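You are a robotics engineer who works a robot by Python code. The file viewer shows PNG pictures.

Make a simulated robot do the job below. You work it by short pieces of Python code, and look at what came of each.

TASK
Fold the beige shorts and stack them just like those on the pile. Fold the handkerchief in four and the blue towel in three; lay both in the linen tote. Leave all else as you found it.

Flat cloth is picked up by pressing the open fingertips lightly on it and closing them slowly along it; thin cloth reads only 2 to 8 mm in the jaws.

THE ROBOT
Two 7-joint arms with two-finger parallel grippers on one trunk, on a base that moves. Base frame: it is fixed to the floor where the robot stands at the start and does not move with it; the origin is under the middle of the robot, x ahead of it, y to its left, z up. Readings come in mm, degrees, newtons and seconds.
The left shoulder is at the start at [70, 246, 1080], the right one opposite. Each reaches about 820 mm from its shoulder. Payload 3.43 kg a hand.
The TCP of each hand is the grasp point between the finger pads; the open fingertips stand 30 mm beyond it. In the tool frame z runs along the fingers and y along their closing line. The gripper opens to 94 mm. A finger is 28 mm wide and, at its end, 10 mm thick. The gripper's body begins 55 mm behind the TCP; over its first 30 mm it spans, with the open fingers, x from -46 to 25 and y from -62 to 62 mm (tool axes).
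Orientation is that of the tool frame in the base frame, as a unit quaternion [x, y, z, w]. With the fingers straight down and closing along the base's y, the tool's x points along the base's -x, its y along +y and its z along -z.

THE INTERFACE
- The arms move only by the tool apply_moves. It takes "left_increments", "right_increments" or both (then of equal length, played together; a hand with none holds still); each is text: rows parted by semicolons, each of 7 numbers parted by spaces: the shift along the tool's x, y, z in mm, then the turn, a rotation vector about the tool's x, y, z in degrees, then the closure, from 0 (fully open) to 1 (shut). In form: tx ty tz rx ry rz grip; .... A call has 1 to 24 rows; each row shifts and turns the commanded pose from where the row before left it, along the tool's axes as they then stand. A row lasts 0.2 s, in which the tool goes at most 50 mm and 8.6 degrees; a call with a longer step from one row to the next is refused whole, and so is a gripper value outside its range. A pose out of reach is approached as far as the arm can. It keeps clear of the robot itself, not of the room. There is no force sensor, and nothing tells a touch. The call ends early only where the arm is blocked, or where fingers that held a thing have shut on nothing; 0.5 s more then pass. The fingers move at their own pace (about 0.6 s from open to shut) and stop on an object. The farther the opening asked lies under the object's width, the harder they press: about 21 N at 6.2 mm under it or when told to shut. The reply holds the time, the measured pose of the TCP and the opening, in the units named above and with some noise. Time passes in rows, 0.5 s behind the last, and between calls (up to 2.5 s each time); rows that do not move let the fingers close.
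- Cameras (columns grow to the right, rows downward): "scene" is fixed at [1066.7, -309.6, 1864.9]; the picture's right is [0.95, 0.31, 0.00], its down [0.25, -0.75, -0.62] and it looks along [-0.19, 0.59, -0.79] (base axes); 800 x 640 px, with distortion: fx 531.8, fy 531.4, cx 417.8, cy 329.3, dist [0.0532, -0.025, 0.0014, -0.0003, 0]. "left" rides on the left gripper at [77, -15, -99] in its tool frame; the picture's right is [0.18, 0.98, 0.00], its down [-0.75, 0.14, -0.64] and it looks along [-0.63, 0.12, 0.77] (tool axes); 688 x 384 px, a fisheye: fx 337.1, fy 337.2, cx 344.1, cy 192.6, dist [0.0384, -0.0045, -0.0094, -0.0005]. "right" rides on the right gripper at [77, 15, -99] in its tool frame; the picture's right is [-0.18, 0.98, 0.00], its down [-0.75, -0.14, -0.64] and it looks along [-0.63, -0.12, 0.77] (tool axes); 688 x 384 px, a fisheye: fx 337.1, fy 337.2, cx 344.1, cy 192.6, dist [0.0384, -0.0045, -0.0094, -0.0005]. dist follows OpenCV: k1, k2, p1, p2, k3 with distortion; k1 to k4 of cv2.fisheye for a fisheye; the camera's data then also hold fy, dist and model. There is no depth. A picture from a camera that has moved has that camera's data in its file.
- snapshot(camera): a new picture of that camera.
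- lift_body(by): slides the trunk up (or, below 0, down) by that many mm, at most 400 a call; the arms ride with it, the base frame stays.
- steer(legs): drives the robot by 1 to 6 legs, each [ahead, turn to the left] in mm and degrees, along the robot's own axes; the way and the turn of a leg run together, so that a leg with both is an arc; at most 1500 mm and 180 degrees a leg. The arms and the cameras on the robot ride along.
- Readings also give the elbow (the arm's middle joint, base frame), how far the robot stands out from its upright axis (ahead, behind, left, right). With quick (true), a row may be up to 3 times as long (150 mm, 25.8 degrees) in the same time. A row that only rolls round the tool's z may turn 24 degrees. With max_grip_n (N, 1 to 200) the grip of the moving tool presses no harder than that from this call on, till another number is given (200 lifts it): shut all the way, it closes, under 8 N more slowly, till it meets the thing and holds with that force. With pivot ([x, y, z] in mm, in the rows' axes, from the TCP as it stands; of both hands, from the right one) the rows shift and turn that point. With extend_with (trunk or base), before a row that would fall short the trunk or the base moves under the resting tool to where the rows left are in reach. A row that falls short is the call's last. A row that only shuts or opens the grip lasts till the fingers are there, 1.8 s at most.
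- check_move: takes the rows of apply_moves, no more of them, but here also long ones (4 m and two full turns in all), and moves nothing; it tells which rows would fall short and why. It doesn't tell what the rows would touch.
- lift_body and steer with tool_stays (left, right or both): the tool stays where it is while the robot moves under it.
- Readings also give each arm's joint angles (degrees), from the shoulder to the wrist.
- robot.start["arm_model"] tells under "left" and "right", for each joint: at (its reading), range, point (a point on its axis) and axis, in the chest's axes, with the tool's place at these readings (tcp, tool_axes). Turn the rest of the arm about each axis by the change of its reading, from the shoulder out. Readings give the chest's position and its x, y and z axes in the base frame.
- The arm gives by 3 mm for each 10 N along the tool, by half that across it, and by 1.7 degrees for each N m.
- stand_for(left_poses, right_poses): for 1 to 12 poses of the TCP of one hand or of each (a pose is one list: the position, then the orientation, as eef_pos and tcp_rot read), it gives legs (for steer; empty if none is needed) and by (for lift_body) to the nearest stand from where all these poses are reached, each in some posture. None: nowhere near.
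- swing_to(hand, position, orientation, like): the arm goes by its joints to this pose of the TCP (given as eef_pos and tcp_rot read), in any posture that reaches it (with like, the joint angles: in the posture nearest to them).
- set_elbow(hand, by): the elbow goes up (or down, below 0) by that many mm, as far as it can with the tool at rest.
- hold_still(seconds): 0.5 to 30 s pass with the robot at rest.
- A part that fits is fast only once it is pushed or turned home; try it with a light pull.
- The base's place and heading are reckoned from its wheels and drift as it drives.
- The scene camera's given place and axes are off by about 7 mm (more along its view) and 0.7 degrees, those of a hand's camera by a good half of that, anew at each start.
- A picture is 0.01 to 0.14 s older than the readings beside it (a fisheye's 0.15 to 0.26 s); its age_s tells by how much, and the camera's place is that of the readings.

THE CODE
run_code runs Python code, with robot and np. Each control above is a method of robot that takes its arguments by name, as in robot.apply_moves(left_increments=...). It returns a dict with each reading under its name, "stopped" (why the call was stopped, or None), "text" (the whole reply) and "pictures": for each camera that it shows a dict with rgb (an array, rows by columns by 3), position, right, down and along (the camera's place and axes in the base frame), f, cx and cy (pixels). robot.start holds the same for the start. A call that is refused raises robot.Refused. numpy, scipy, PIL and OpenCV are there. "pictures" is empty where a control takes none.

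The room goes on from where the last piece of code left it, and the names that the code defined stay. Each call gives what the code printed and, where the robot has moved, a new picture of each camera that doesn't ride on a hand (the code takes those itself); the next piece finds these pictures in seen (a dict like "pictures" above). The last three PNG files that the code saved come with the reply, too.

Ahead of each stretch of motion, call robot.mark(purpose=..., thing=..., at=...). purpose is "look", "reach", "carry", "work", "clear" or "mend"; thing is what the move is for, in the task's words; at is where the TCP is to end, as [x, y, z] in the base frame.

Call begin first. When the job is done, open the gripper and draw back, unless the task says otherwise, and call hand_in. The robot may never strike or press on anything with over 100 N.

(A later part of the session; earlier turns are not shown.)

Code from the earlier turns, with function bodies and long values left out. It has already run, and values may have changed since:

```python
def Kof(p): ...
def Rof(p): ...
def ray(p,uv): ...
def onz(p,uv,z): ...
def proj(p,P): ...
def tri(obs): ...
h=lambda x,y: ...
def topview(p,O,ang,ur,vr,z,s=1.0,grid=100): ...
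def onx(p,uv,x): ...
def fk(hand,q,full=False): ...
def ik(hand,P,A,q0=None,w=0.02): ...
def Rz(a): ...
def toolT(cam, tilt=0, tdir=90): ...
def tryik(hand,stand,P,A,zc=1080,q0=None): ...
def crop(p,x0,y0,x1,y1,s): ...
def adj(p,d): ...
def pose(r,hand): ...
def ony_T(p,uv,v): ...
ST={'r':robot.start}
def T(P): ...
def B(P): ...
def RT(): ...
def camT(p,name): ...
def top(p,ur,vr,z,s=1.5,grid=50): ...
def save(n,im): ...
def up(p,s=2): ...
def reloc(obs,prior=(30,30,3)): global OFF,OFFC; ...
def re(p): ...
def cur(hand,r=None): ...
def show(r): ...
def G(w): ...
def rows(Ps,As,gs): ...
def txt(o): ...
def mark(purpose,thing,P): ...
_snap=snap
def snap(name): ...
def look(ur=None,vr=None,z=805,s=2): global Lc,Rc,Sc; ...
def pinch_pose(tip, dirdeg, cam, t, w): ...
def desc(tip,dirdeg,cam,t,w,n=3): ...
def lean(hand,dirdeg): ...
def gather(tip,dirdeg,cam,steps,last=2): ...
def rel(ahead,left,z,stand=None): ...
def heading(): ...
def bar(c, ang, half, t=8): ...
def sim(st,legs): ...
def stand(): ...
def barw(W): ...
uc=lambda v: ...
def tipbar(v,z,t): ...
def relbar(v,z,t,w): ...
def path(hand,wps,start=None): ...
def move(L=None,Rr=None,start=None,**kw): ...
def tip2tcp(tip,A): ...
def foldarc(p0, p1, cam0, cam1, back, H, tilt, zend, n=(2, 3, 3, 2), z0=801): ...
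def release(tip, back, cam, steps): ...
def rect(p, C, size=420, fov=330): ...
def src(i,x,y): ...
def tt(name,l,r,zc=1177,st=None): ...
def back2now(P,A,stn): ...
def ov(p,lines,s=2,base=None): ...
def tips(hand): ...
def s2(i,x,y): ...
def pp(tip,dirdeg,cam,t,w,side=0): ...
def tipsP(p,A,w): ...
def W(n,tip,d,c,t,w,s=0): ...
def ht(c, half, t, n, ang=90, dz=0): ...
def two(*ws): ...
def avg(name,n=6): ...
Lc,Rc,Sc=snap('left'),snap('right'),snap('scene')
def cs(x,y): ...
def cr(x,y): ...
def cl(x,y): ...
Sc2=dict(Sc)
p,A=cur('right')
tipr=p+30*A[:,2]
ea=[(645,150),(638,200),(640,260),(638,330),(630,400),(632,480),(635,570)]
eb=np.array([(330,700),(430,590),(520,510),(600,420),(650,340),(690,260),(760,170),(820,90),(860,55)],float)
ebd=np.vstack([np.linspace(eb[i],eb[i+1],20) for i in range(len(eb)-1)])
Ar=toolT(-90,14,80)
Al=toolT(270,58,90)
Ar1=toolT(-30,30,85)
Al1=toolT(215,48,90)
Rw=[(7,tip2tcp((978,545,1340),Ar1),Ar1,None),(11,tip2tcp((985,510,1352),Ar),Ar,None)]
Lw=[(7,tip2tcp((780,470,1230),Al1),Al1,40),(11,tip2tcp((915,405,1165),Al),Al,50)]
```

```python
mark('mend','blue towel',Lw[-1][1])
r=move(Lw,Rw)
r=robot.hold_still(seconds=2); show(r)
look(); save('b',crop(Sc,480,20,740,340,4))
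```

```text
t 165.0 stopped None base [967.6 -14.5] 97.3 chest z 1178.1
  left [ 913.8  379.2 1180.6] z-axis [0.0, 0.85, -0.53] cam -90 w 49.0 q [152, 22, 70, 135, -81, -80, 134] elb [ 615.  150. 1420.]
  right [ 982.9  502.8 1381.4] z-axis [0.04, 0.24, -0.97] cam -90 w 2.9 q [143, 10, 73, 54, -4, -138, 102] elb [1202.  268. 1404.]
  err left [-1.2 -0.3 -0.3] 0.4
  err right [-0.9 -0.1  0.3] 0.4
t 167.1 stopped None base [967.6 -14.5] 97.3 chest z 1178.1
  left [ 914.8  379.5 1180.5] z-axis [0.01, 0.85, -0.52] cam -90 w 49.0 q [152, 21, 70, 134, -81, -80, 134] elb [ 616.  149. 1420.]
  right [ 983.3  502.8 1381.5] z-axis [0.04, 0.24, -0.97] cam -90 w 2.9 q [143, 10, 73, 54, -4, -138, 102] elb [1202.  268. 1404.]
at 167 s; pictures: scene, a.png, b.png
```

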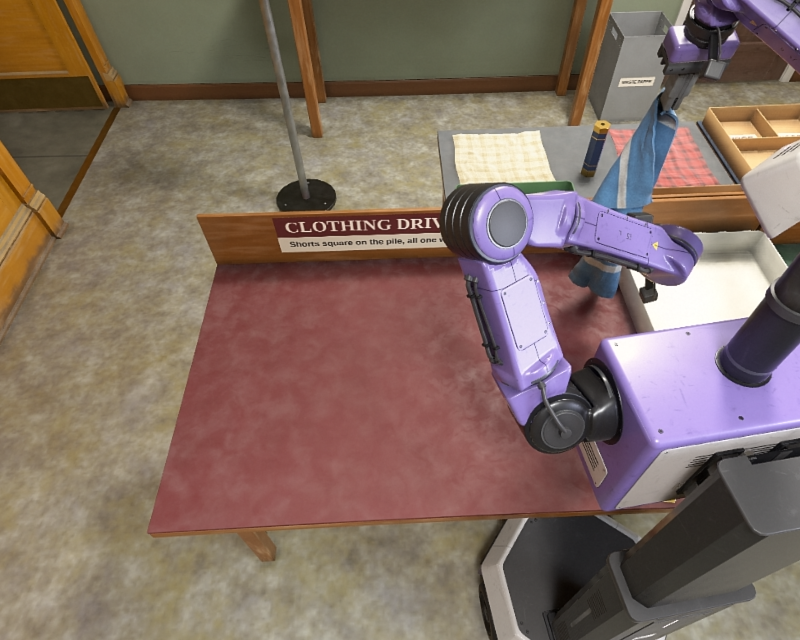

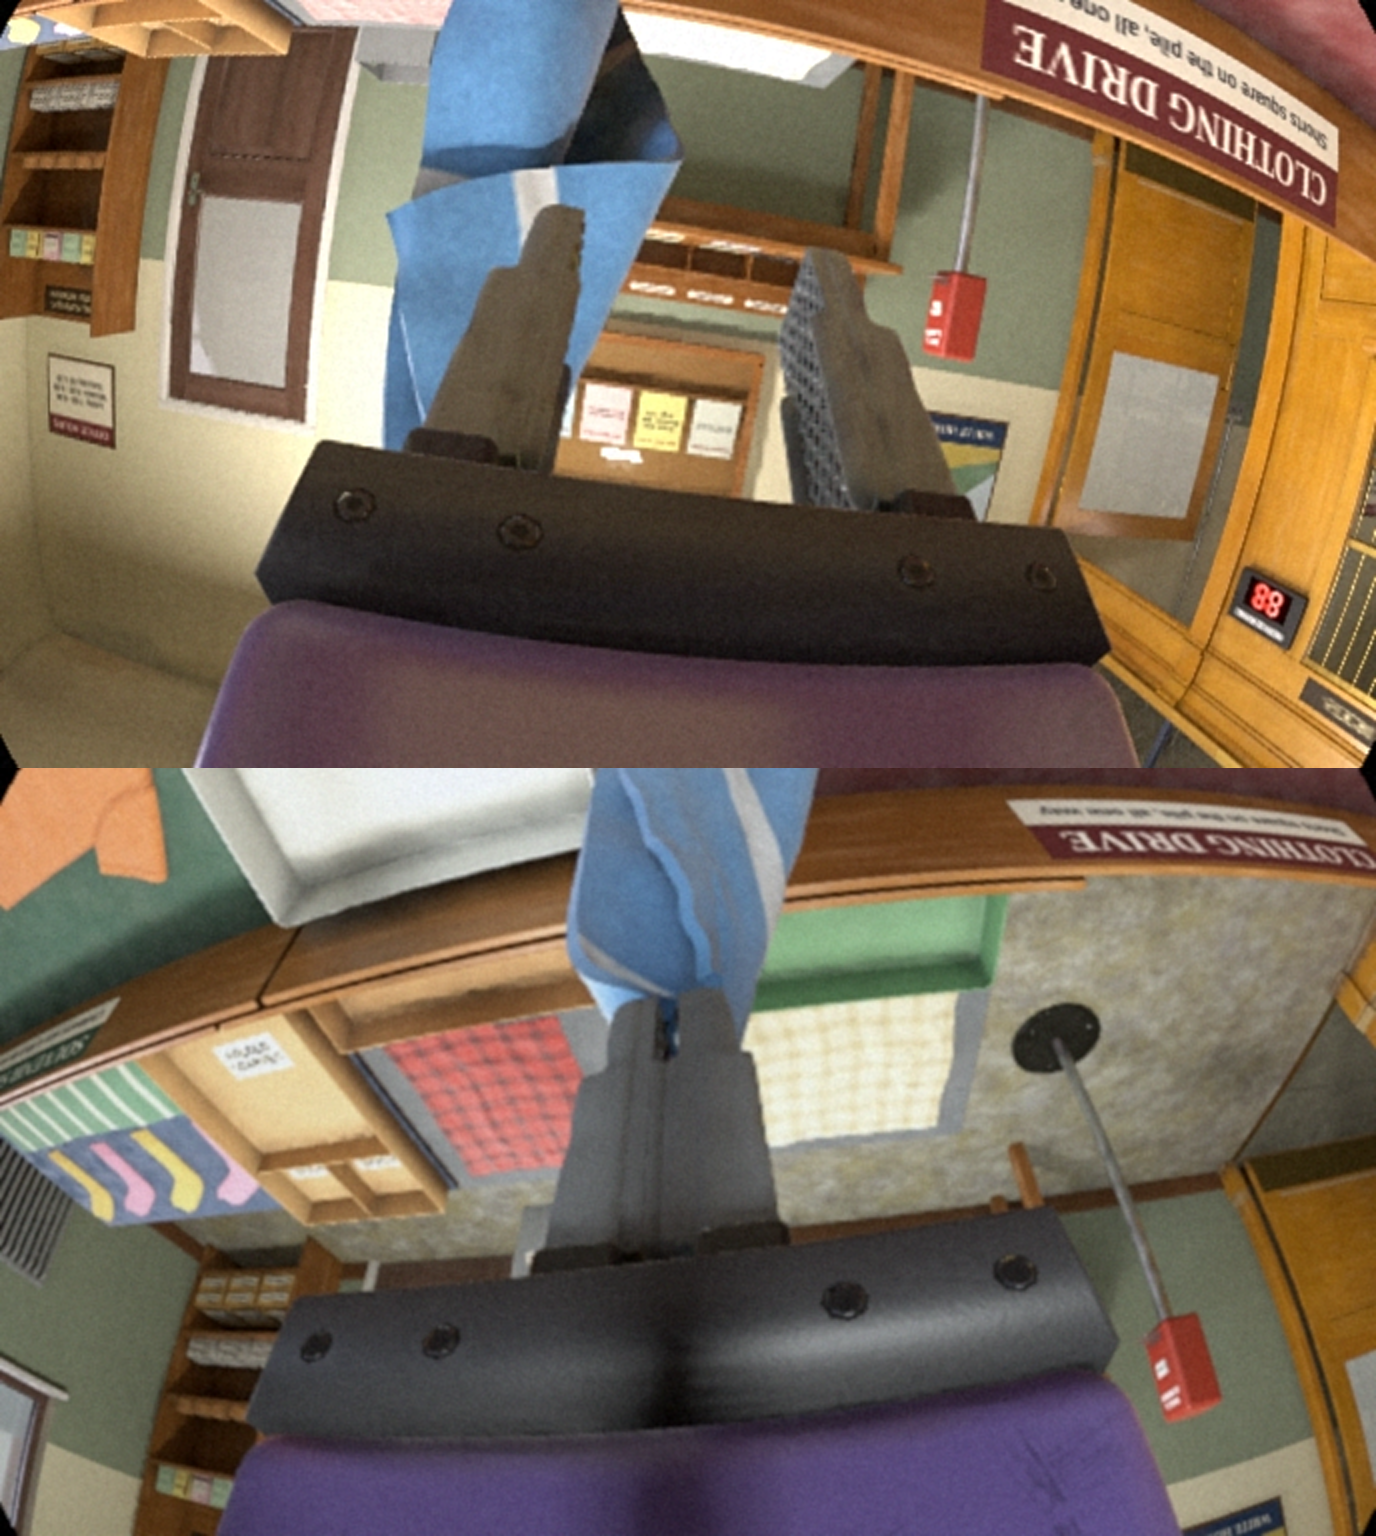

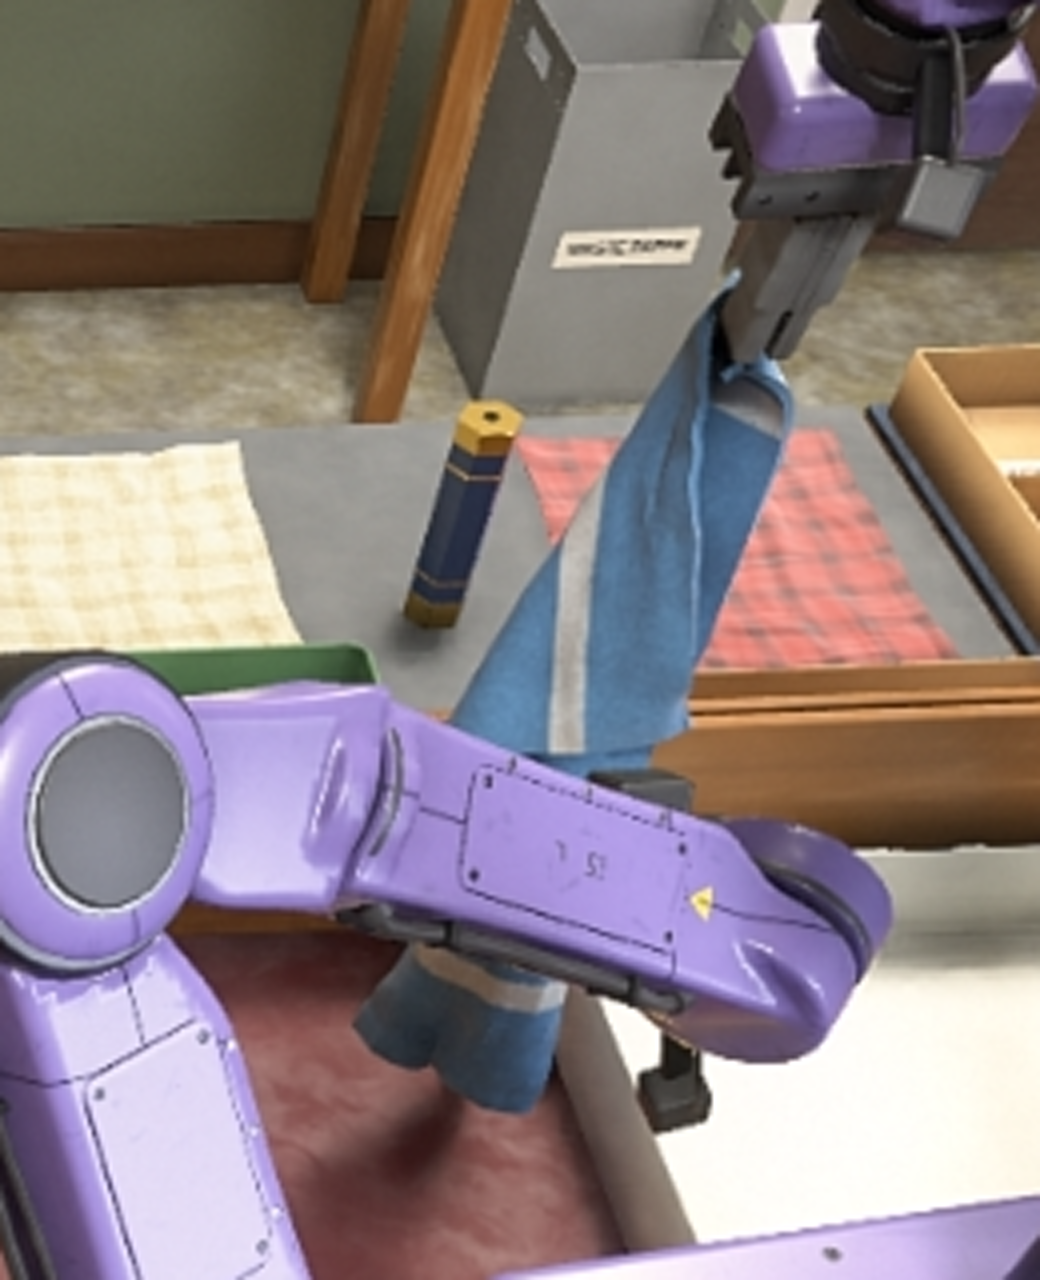

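```python
Lc,Rc,Sc=snap('left'),snap('right'),snap('scene')
save('b',crop(Sc,580,70,700,230,8)); save('a',crop(Lc,150,0,400,240,5))
p,A=cur('right'); tipr=p+30*A[:,2]; Sc2=dict(Sc); Sc2['position']=np.array(Sc['position'])+[11,-2,0]
print(tipr,(proj(Sc2,tipr)[0]+.5-[580,70])*8)
```

```text
[ 984.5  510.1 1352.4] [693.2 279.2]
at 170 s; pictures: b.png, a.png
```

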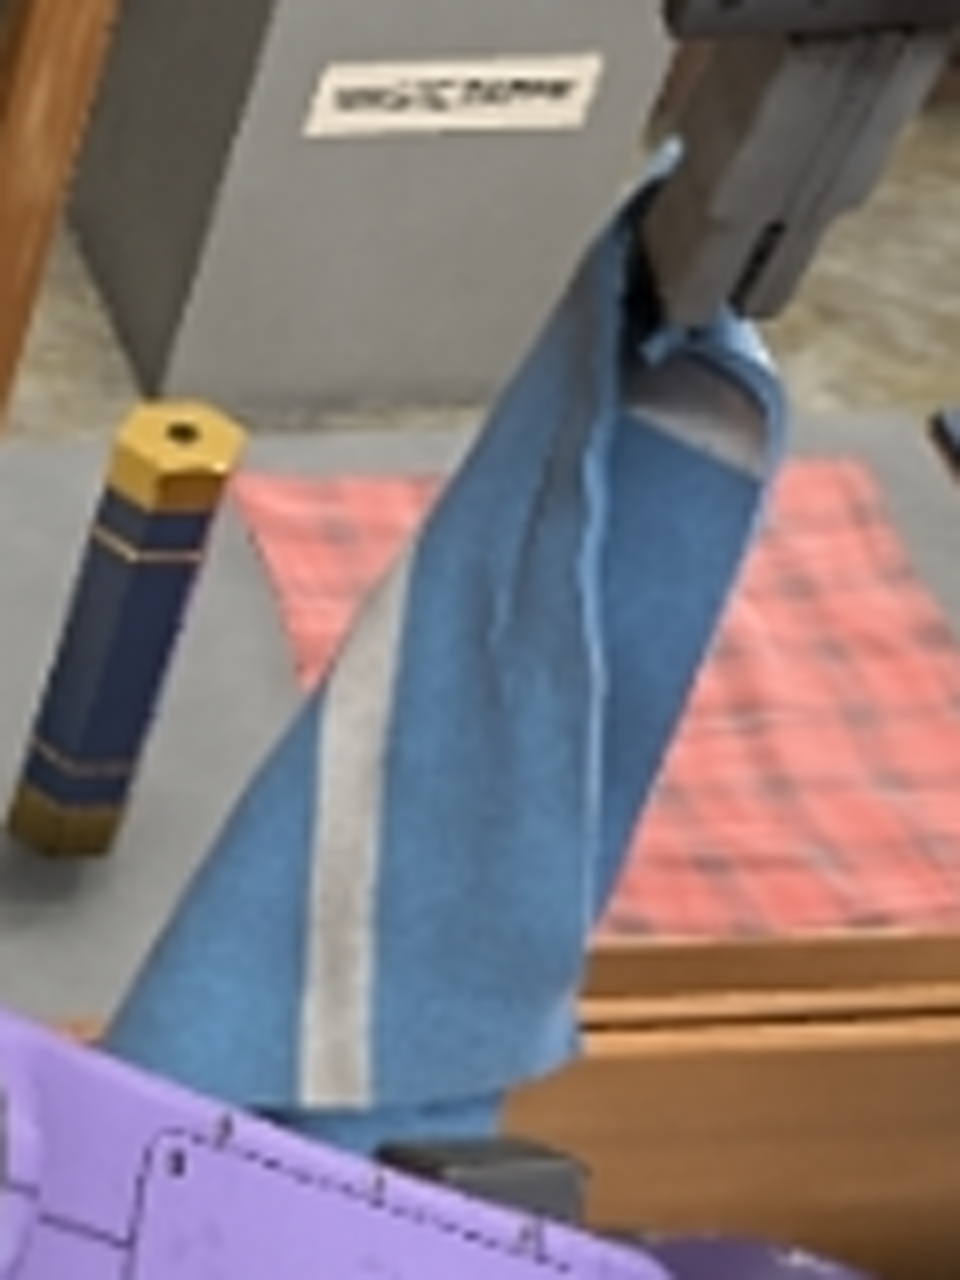

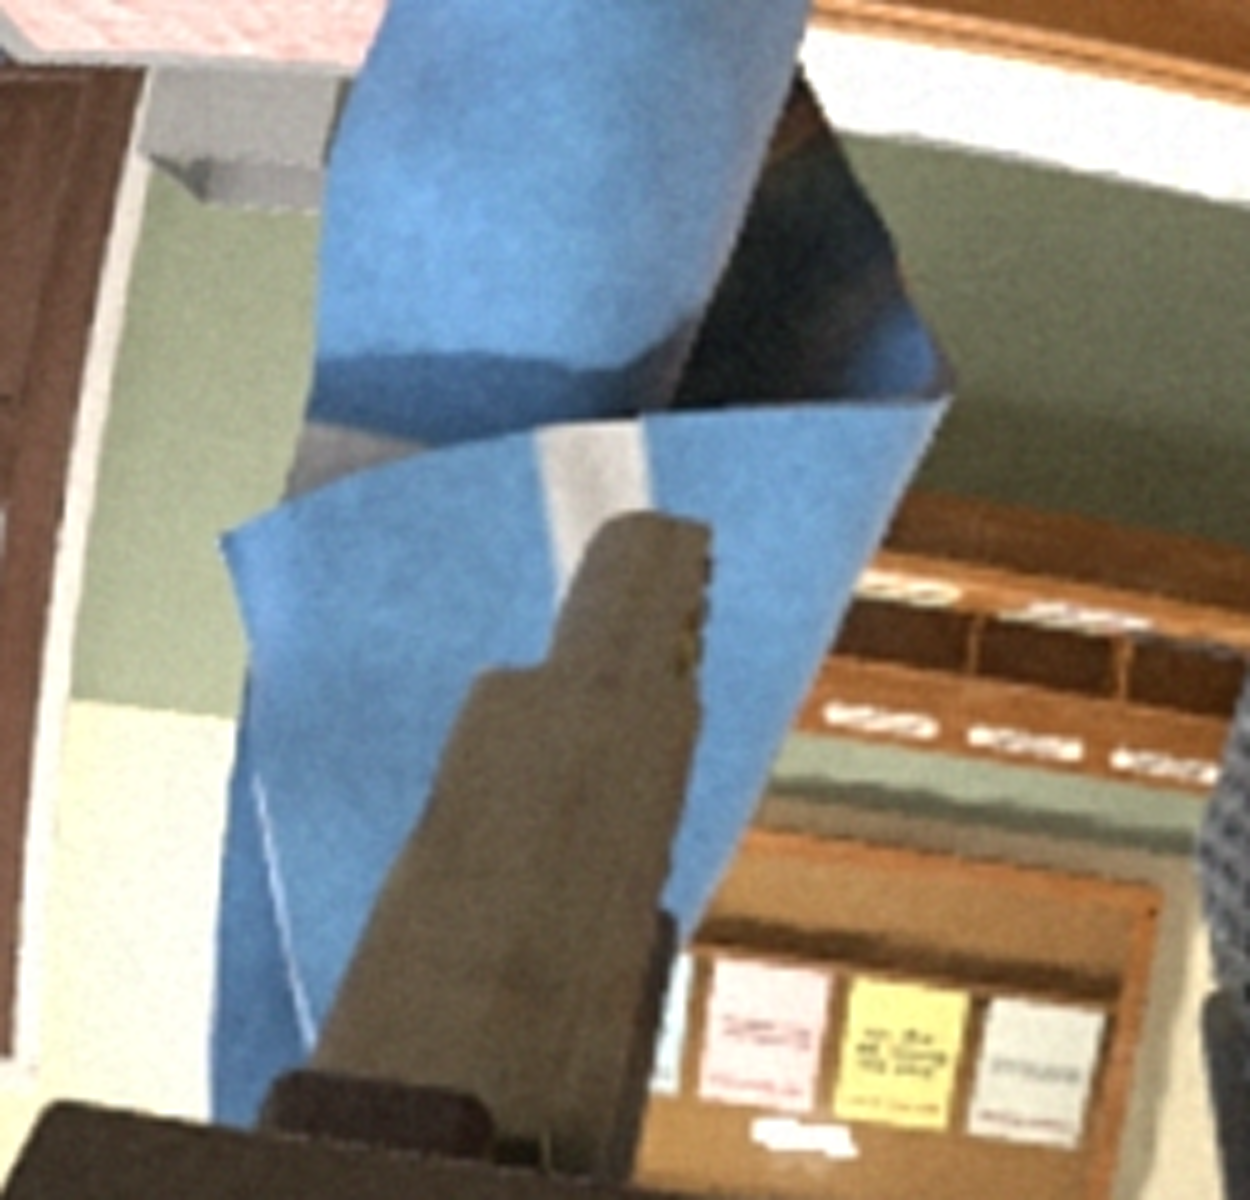

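```python
def cs(x,y): return np.array([580+(x+.5)/8-.5,70+(y+.5)/8-.5])
def cl(x,y): return np.array([150+(x+.5)/5-.5,(y+.5)/5-.5])
PT={}
for nm,a,b in [('corner',(580,1055),(220,540)),('s1',(370,1106),(537,430)),('s2',(298,1106),(640,418))]:
    PT[nm]=tri([(Sc2,cs(*a)),(Lc,cl(*b))]); print(nm,PT[nm])
def match(pa,A_,pb,B_):
    Bd=np.vstack([np.linspace(B_[i],B_[i+1],20) for i in range(len(B_)-1)])
    for a in A_:
        res=[tri([(pa,a),(pb,b)]) for b in Bd]; k=int(np.argmin([x[1][0] for x in res])); print(np.round(a),Bd[k].round(),res[k])
print('edge: left cam vs right cam')
match(Lc,[cl(248,640),cl(255,775),cl(285,910),cl(315,1040)],Rc,np.array([h(x,y-768) for x,y in[(610,740),(622,770),(640,805),(645,838),(665,858),(685,900),(700,950)]]))
print('edge: scene vs right cam')
match(Sc2,[cs(592,850),cs(600,690),cs(583,570),cs(595,450)],Rc,np.array([h(x,y-768) for x,y in[(622,770),(640,805),(645,838),(665,858),(685,900),(700,950),(708,980)]]))
print('inner long edge at mid stripe: rays'); 
for z in(1080,1100,1120): print(z,onz(Lc,cl(305,425),z),onz(Lc,cl(285,495),z))
print(Lc['position'],Rc['position'])
save('a',crop(Rc,260,0,440,160,7))
```

```text
corner (array([1023.1,  492.6, 1155. ]), [2.0, 2.0])
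s1 (array([ 979.3,  500.9, 1133.2]), [2.2, 2.2])
s2 (array([ 964.6,  507.7, 1128.3]), [1.7, 1.7])
edge: left cam vs right cam
[199. 128.] [305. -14.] (array([1014.8,  495.9, 1168.6]), [0.8, 0.8])
[201. 155.] [305. -13.] (array([1010.5,  491.3, 1188.1]), [0.1, 0.1])
[207. 182.] [311.   2.] (array([1005.6,  497.2, 1208.2]), [0.1, 0.1])
[213. 208.] [318.  15.] (array([1000. ,  501.3, 1228.4]), [0.0, 0.0])
edge: scene vs right cam
[654. 176.] [311.   1.] (array([1005. ,  492.4, 1217.8]), [0.7, 0.7])
[655. 156.] [322.  30.] (array([ 996.1,  500.1, 1256.6]), [0.1, 0.1])
[652. 141.] [340.  60.] (array([ 986. ,  509.7, 1282.1]), [0.1, 0.1])
[654. 126.] [350.  93.] (array([ 981. ,  515.9, 1308.6]), [0.1, 0.1])
inner long edge at mid stripe: rays
1080 [1156.6  926.9 1080. ] [1277.  1267.2 1080. ]
1100 [1104.8  772.9 1100. ] [1197.8 1035.8 1100. ]
1120 [1053.   618.8 1120. ] [1118.6  804.4 1120. ]
[ 928.7  249.4 1168. ] [ 965.4  401.7 1460.2]
at 170 s; pictures: a.png
```

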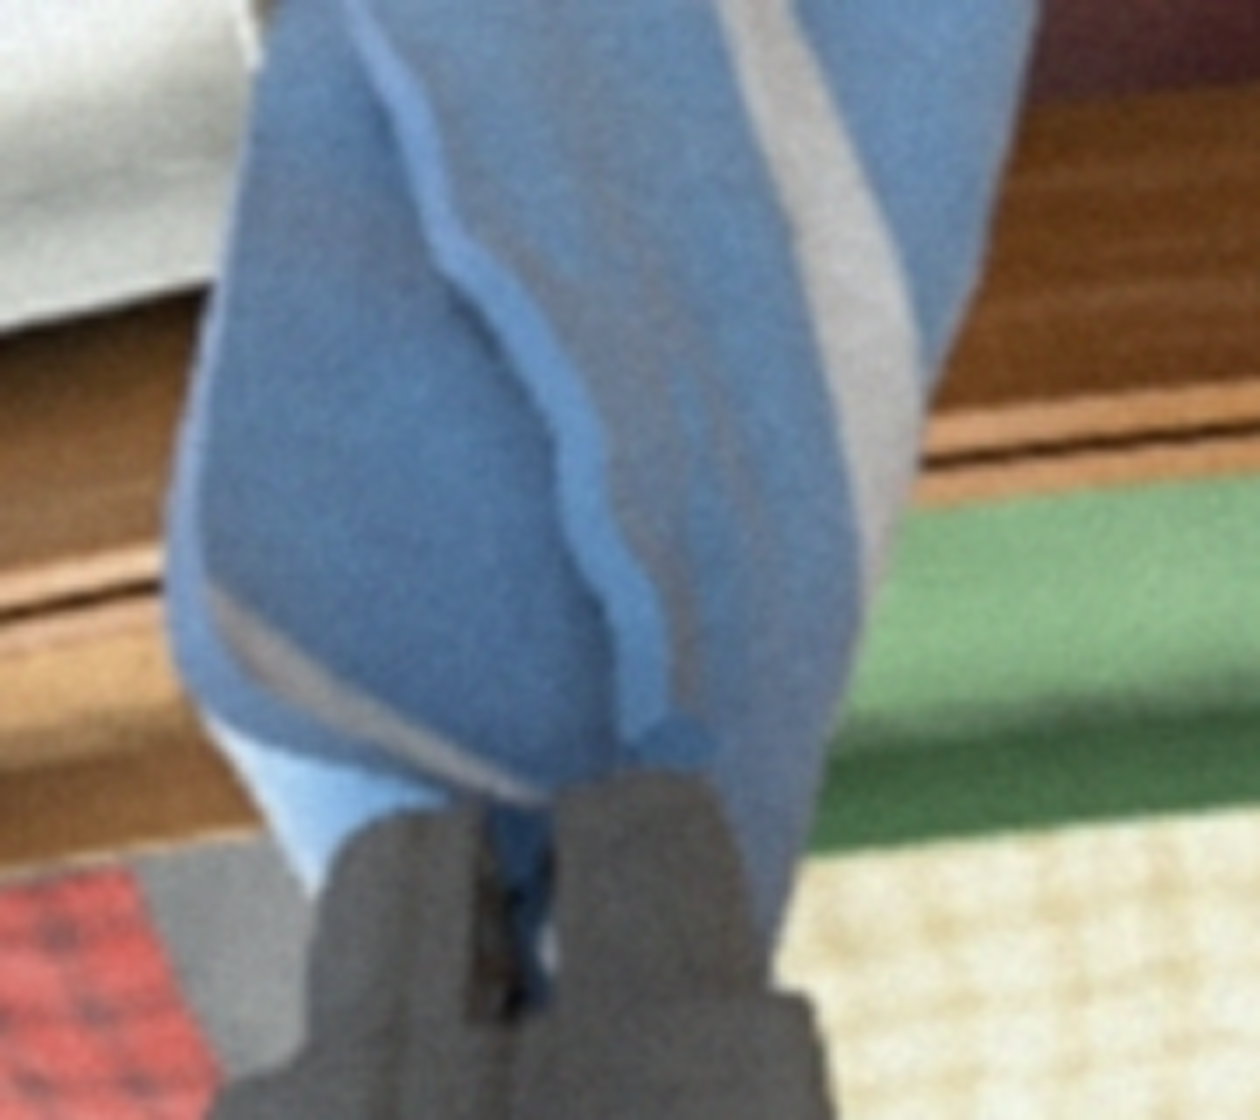

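```python
Ar=toolT(-150,13,55); Al=toolT(290,62,110)
Rw=[(14,tip2tcp((985,492,1351),Ar),Ar,None)]
Lw=[(14,tip2tcp((1005,388,1178),Al),Al,42)]
move(Lw,Rw,check=True)
QQ={'left':np.array(ST['r']['left_joint angles']),'right':np.array(ST['r']['right_joint angles'])}
tt('b',((1005,388,1178),Al),((985,492,1351),Ar),st=stand())
```

```text
left 14 rows max 8.7 1.5
right 14 rows max 1.4 4.2
every row is in reach
b          l [163, -11, 74, 109, -51, -95, 151] e0.0 el[787, 124, 1441]  r [153, 2, 51, 52, 15, -137, 154] e0.0 el[1170, 232, 1426]
at 172 s; pictures: scene
```

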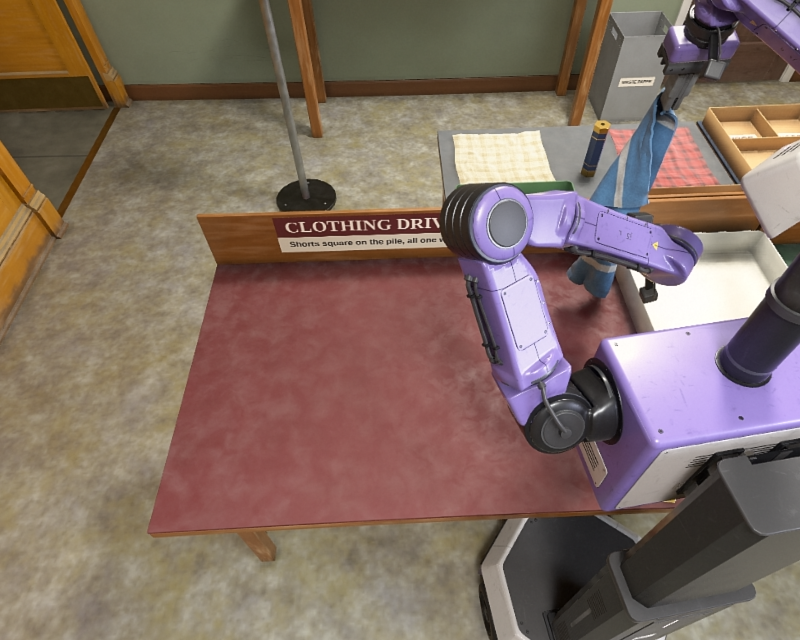

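```python
ims=[];ims2=[]
for k in range(5):
    a=_snap('left'); b=_snap('scene'); ims.append(crop(a,160,0,360,200,1.6)); ims2.append(crop(b,550,80,710,320,2))
    r=robot.hold_still(seconds=0.5); print(r['time_s'])
ST['r']=r
save('a',np.vstack([np.hstack(ims),np.hstack(ims2)]))
```

```text
172.6
173.3
174.1
174.6
175.4
at 175 s; pictures: scene, a.png
```

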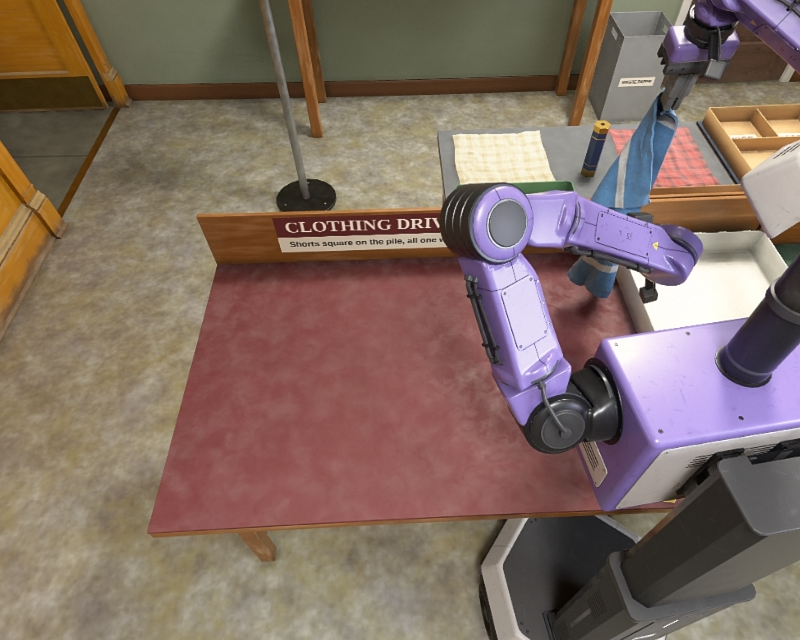

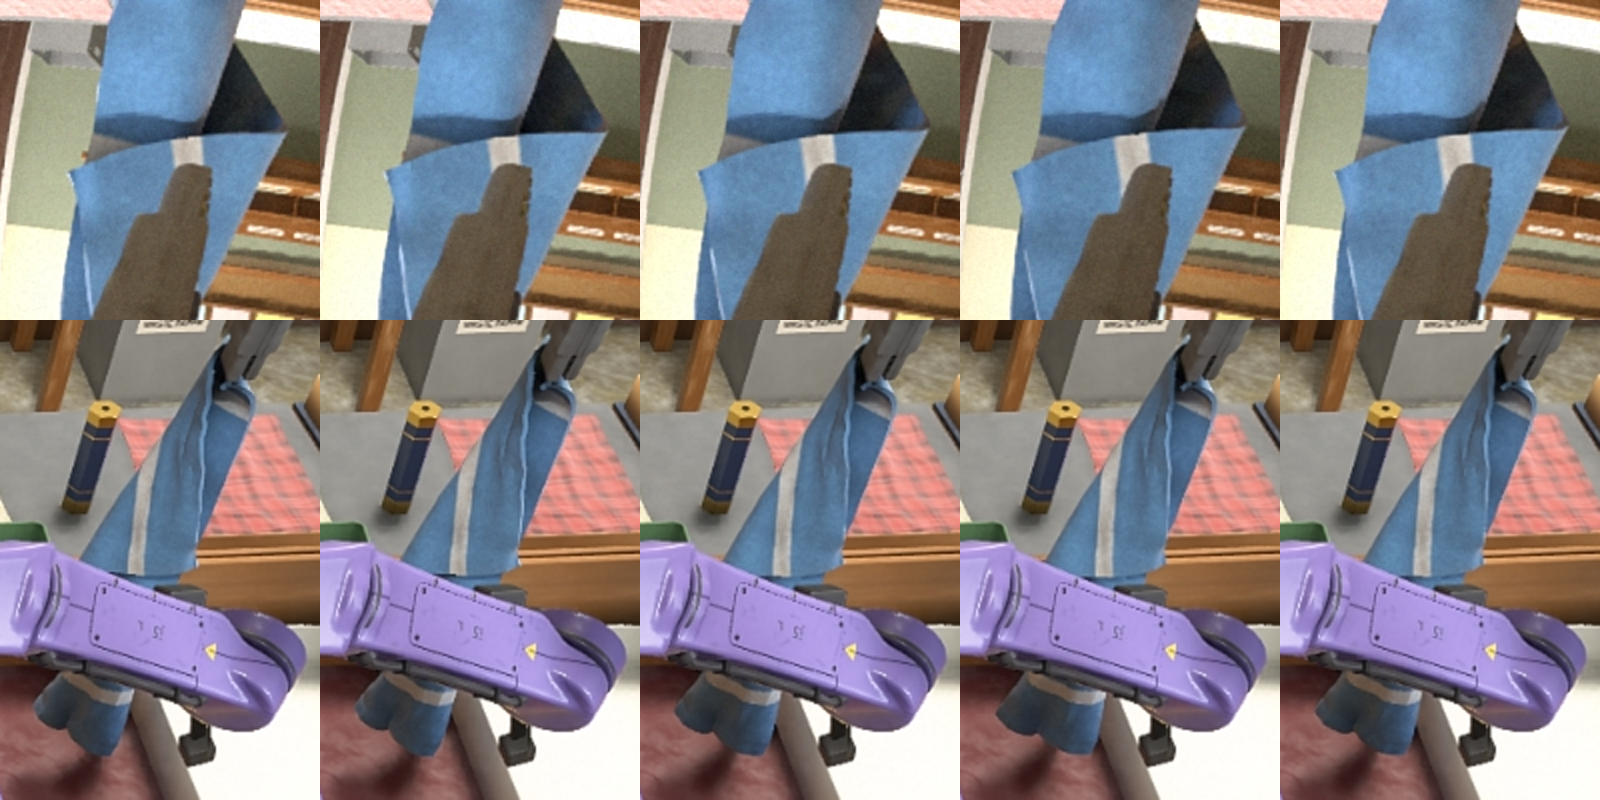

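```python
mark('mend','blue towel',Lw[-1][1])
r=move(Lw,Rw)
look(); save('b',crop(Sc,480,20,740,340,4))
```

```text
t 179.8 stopped None base [967.6 -14.5] 97.3 chest z 1177.9
  left [1014.5  362.6 1193.4] z-axis [-0.3, 0.83, -0.47] cam -70 w 43.0 q [158, -10, 76, 108, -52, -101, 154] elb [ 777.  143. 1434.]
  right [ 981.3  486.3 1379.6] z-axis [0.13, 0.18, -0.97] cam -150 w 2.9 q [153, 2, 50, 52, 15, -137, 154] elb [1168.  231. 1427.]
  err left [ 0.4 -0.5  1.3] 0.2
  err right [ 0.2 -0.2 -0.6] 0.4
at 180 s; pictures: scene, a.png, b.png
```

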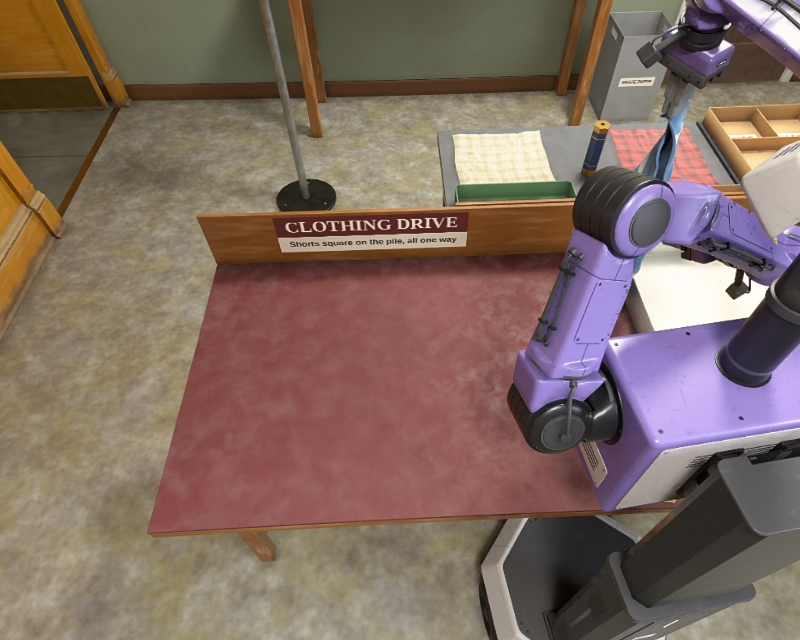

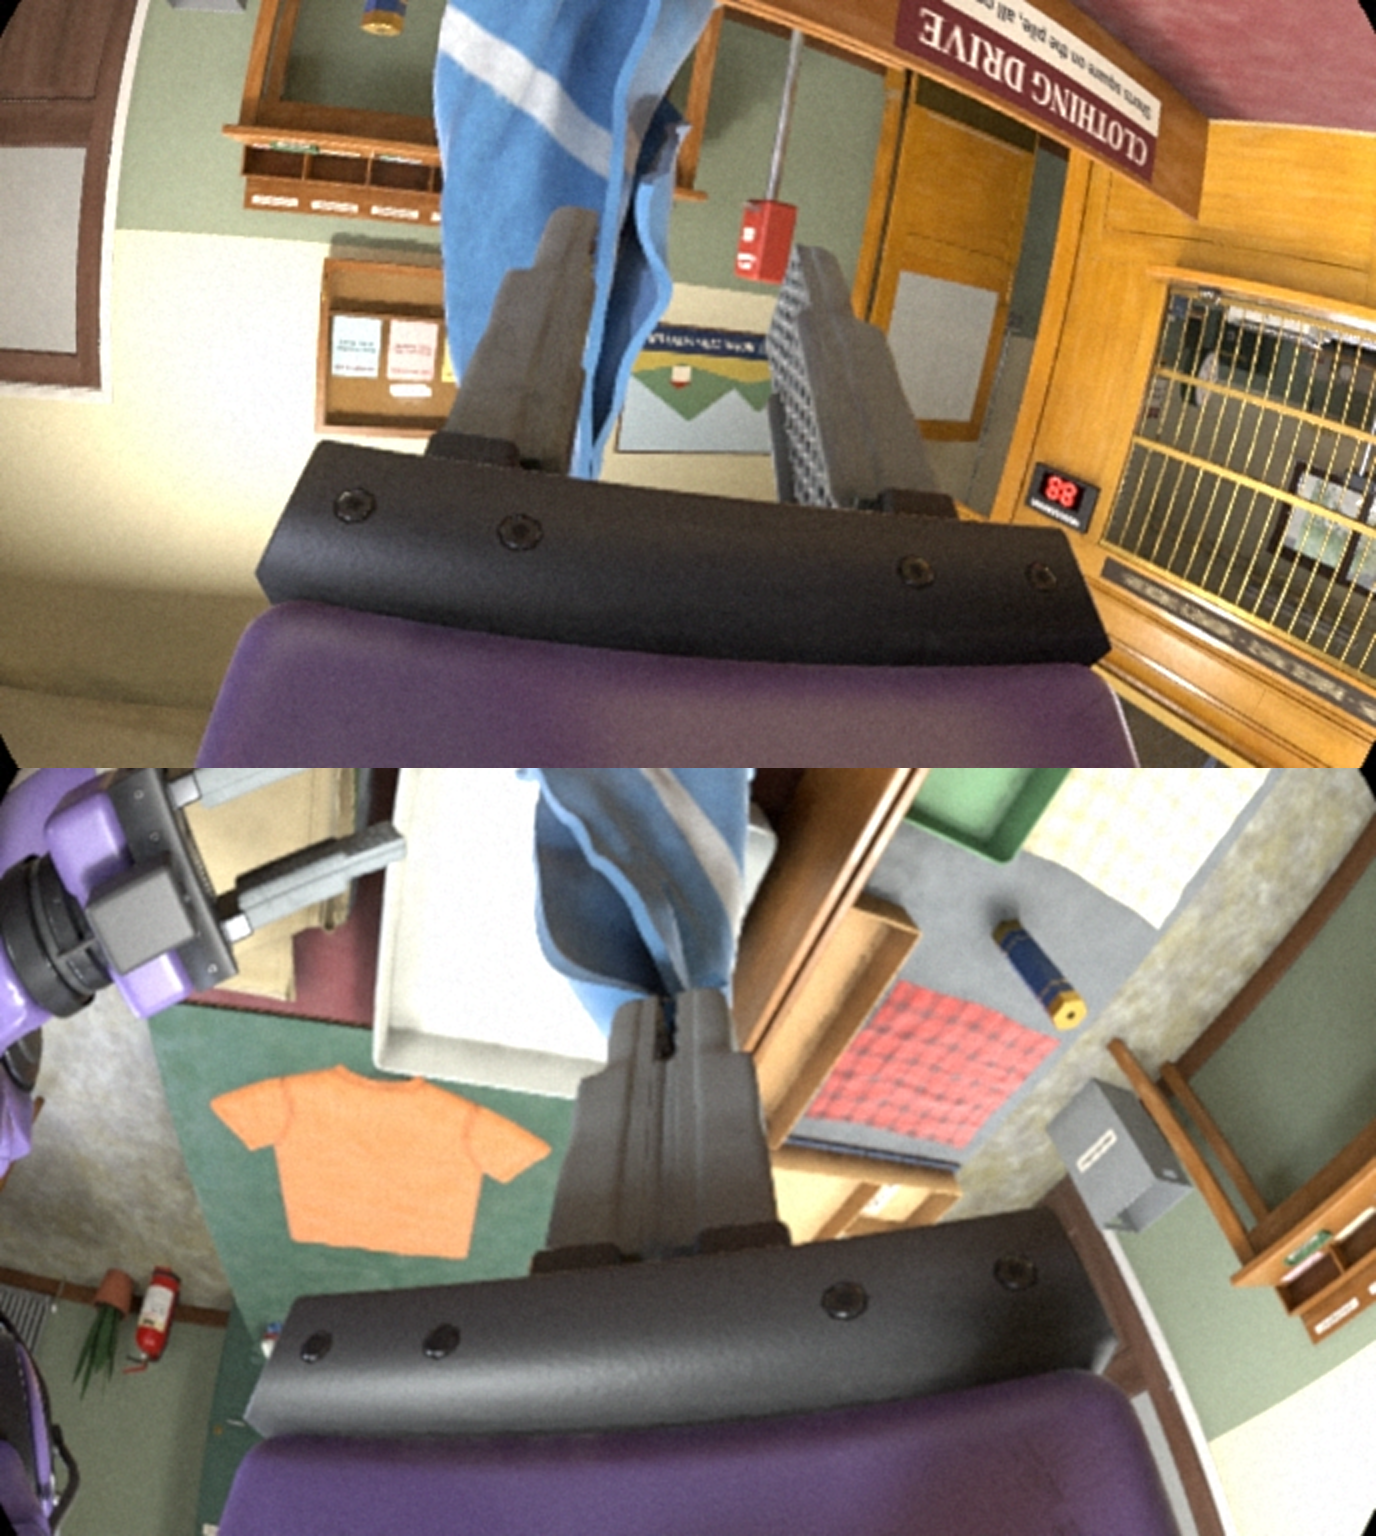

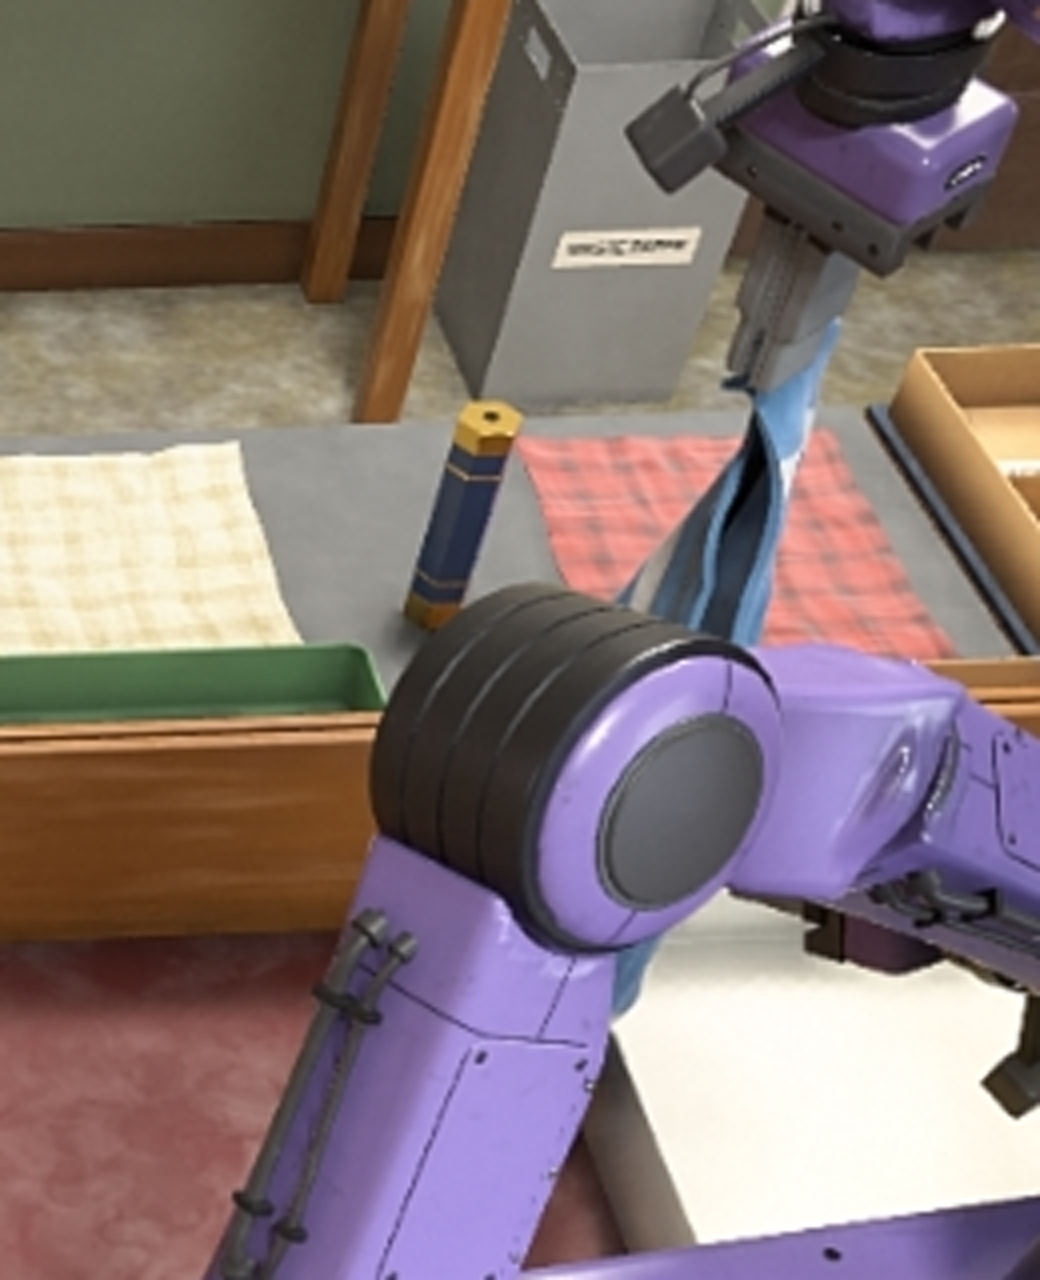

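```python
Lc,Rc,Sc=snap('left'),snap('right'),snap('scene')
save('a',crop(Lc,200,0,420,250,5)); save('b',crop(Rc,160,0,400,140,6))
```

```text
at 180 s; pictures: a.png, b.png
```

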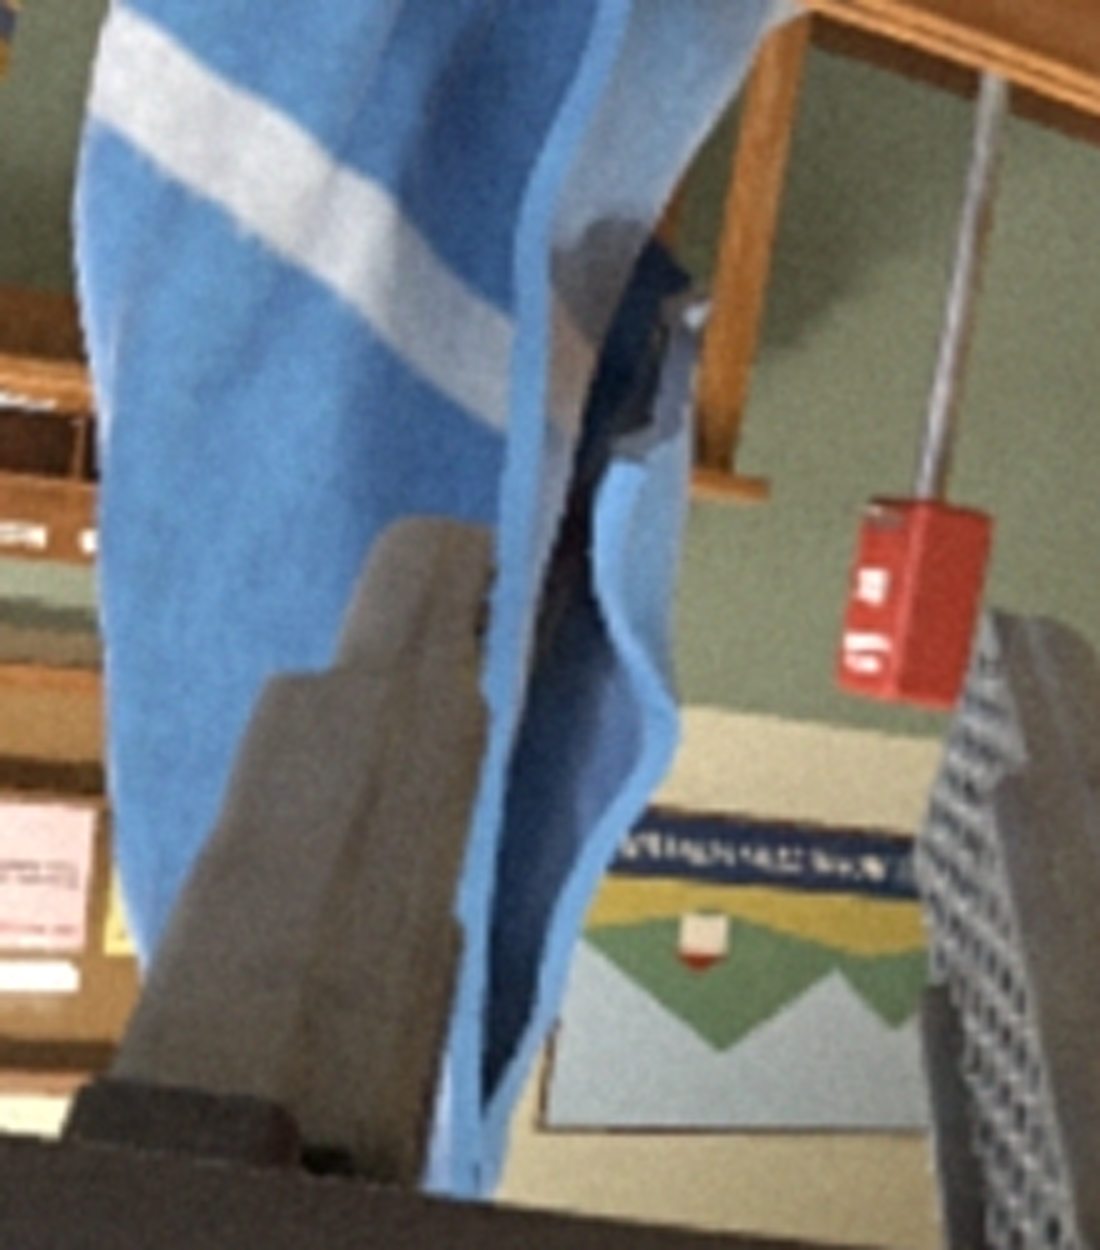

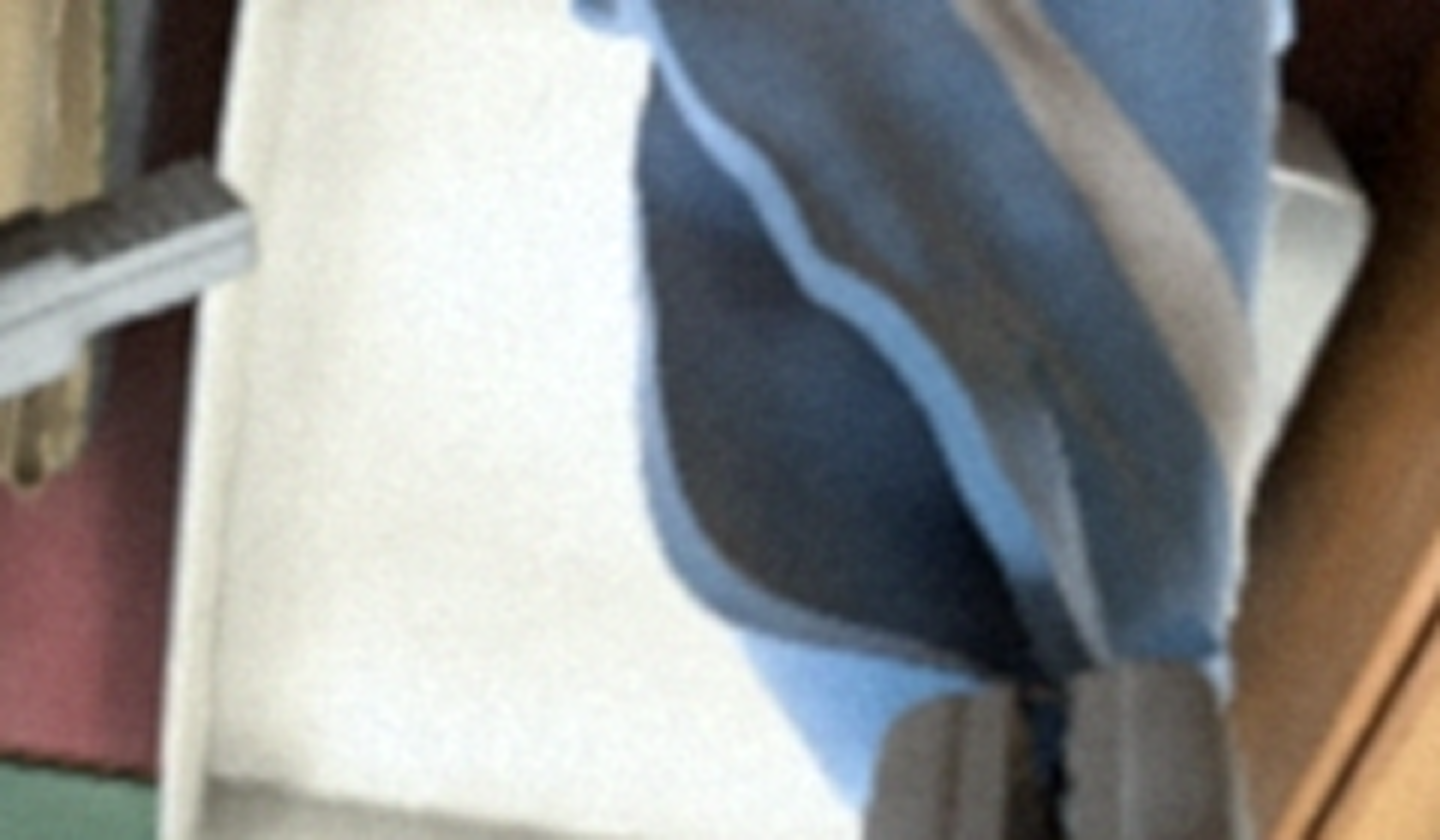

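```python
def cl(x,y): return np.array([200+(x+.5)/5-.5,(y+.5)/5-.5])
def cr(x,y): return np.array([160+(x+.5)/6-.5,(y+.5)/6-.5])
print('short edge')
match(Lc,[cl(*a) for a in[(625,465),(608,540),(628,630),(660,720),(635,795),(585,870),(548,990),(510,1100)]],Rc,np.array([cr(*a) for a in[(590,-130),(640,0),(680,90),(750,175),(810,265),(880,315),(945,400),(1000,520),(1040,600)]]))
print('long edge')
match(Lc,[cl(*a) for a in[(610,20),(535,200),(528,380),(515,550),(500,720),(478,880),(465,1050)]],Rc,np.array([cr(*a) for a in[(680,-100),(655,40),(640,130),(640,250),(648,400),(668,520),(720,590)]]))
print(Lc['position'],cur('left'))
for d in(190,210,230,250): print(d,Lc['position']+d*ray(Lc,cl(625,465))[0],Lc['position']+d*ray(Lc,cl(528,380))[0])
```

```text
short edge
[325.  93.] [266.  -0.] (array([ 995.7,  448.3, 1154.3]), [0.1, 0.1])
[321. 108.] [268.   3.] (array([ 995.4,  450.2, 1163.9]), [0.1, 0.1])
[325. 126.] [267.   2.] (array([ 991.1,  449.4, 1175. ]), [0.1, 0.1])
[332. 144.] [266.  -0.] (array([ 985.5,  447.8, 1185.9]), [0.1, 0.1])
[327. 159.] [269.   5.] (array([ 986.2,  450.6, 1196.4]), [0.1, 0.1])
[317. 174.] [274.  15.] (array([ 989.5,  455.9, 1207.8]), [0.1, 0.1])
[309. 198.] [283.  27.] (array([ 989.4,  463.6, 1226.6]), [0.1, 0.1])
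[302. 220.] [292.  41.] (array([ 990.3,  471. , 1245.5]), [0.0, 0.0])
long edge
[322.   4.] [271.  -7.] (array([1006. ,  452.6, 1096.3]), [0.0, 0.0])
[307.  40.] [269.   5.] (array([1011.4,  453.1, 1122.3]), [0.1, 0.1])
[305.  76.] [268.  10.] (array([1008.7,  452.8, 1145.4]), [0.1, 0.1])
[303. 110.] [267.  17.] (array([1007. ,  452.7, 1167.1]), [0.1, 0.1])
[300. 144.] [266.  23.] (array([1005.2,  452.9, 1188.7]), [0.2, 0.2])
[295. 176.] [266.  34.] (array([1005.1,  454.1, 1210.1]), [0.1, 0.1])
[293. 210.] [266.  45.] (array([1003.5,  455.3, 1233.6]), [0.1, 0.1])
[1072.   246.2 1173.2] (array([1014.5,  362.6, 1193.4]), array([[ 0.2, -0.9, -0.3],
       [-0.4, -0.3,  0.8],
       [-0.9, -0. , -0.5]]))
190 [1005.   423.2 1156.6] [1016.7  426.3 1149. ]
210 [ 998.   441.9 1154.9] [1010.9  445.3 1146.4]
230 [ 990.9  460.5 1153.1] [1005.1  464.3 1143.9]
250 [ 983.9  479.1 1151.4] [ 999.2  483.2 1141.3]
at 180 s; pictures: none, as the robot has not moved
```

```python
Al=toolT(290,62,110); yv=Al[:,1]; zv=Al[:,2]
pad=np.array([992.,450,1190]); w=24
tipc=pad+w/2*yv
mark('mend','blue towel',tip2tcp(tipc+25*zv,Al))
r=move([(6,tip2tcp(tipc-9*zv,Al),Al,w)])
Lc,Rc=snap('left'),snap('right')
save('a',crop(Lc,220,0,440,250,5)); save('b',crop(Rc,160,0,400,140,6))
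```

```text
t 182.1 stopped None base [967.6 -14.5] 97.3 chest z 1178.0
  left [ 991.8  413.8 1208. ] z-axis [-0.31, 0.83, -0.47] cam -70 w 24.5 q [152, -6, 72, 105, -59, -99, 147] elb [ 753.  167. 1427.]
  right [ 981.1  486.5 1379.5] z-axis [0.13, 0.18, -0.97] cam -150 w 2.9 q [153, 2, 50, 52, 15, -137, 154] elb [1168.  231. 1427.]
  err left [-0.7  0.2 -0.3] 0.4
at 182 s; pictures: scene, a.png, b.png
```

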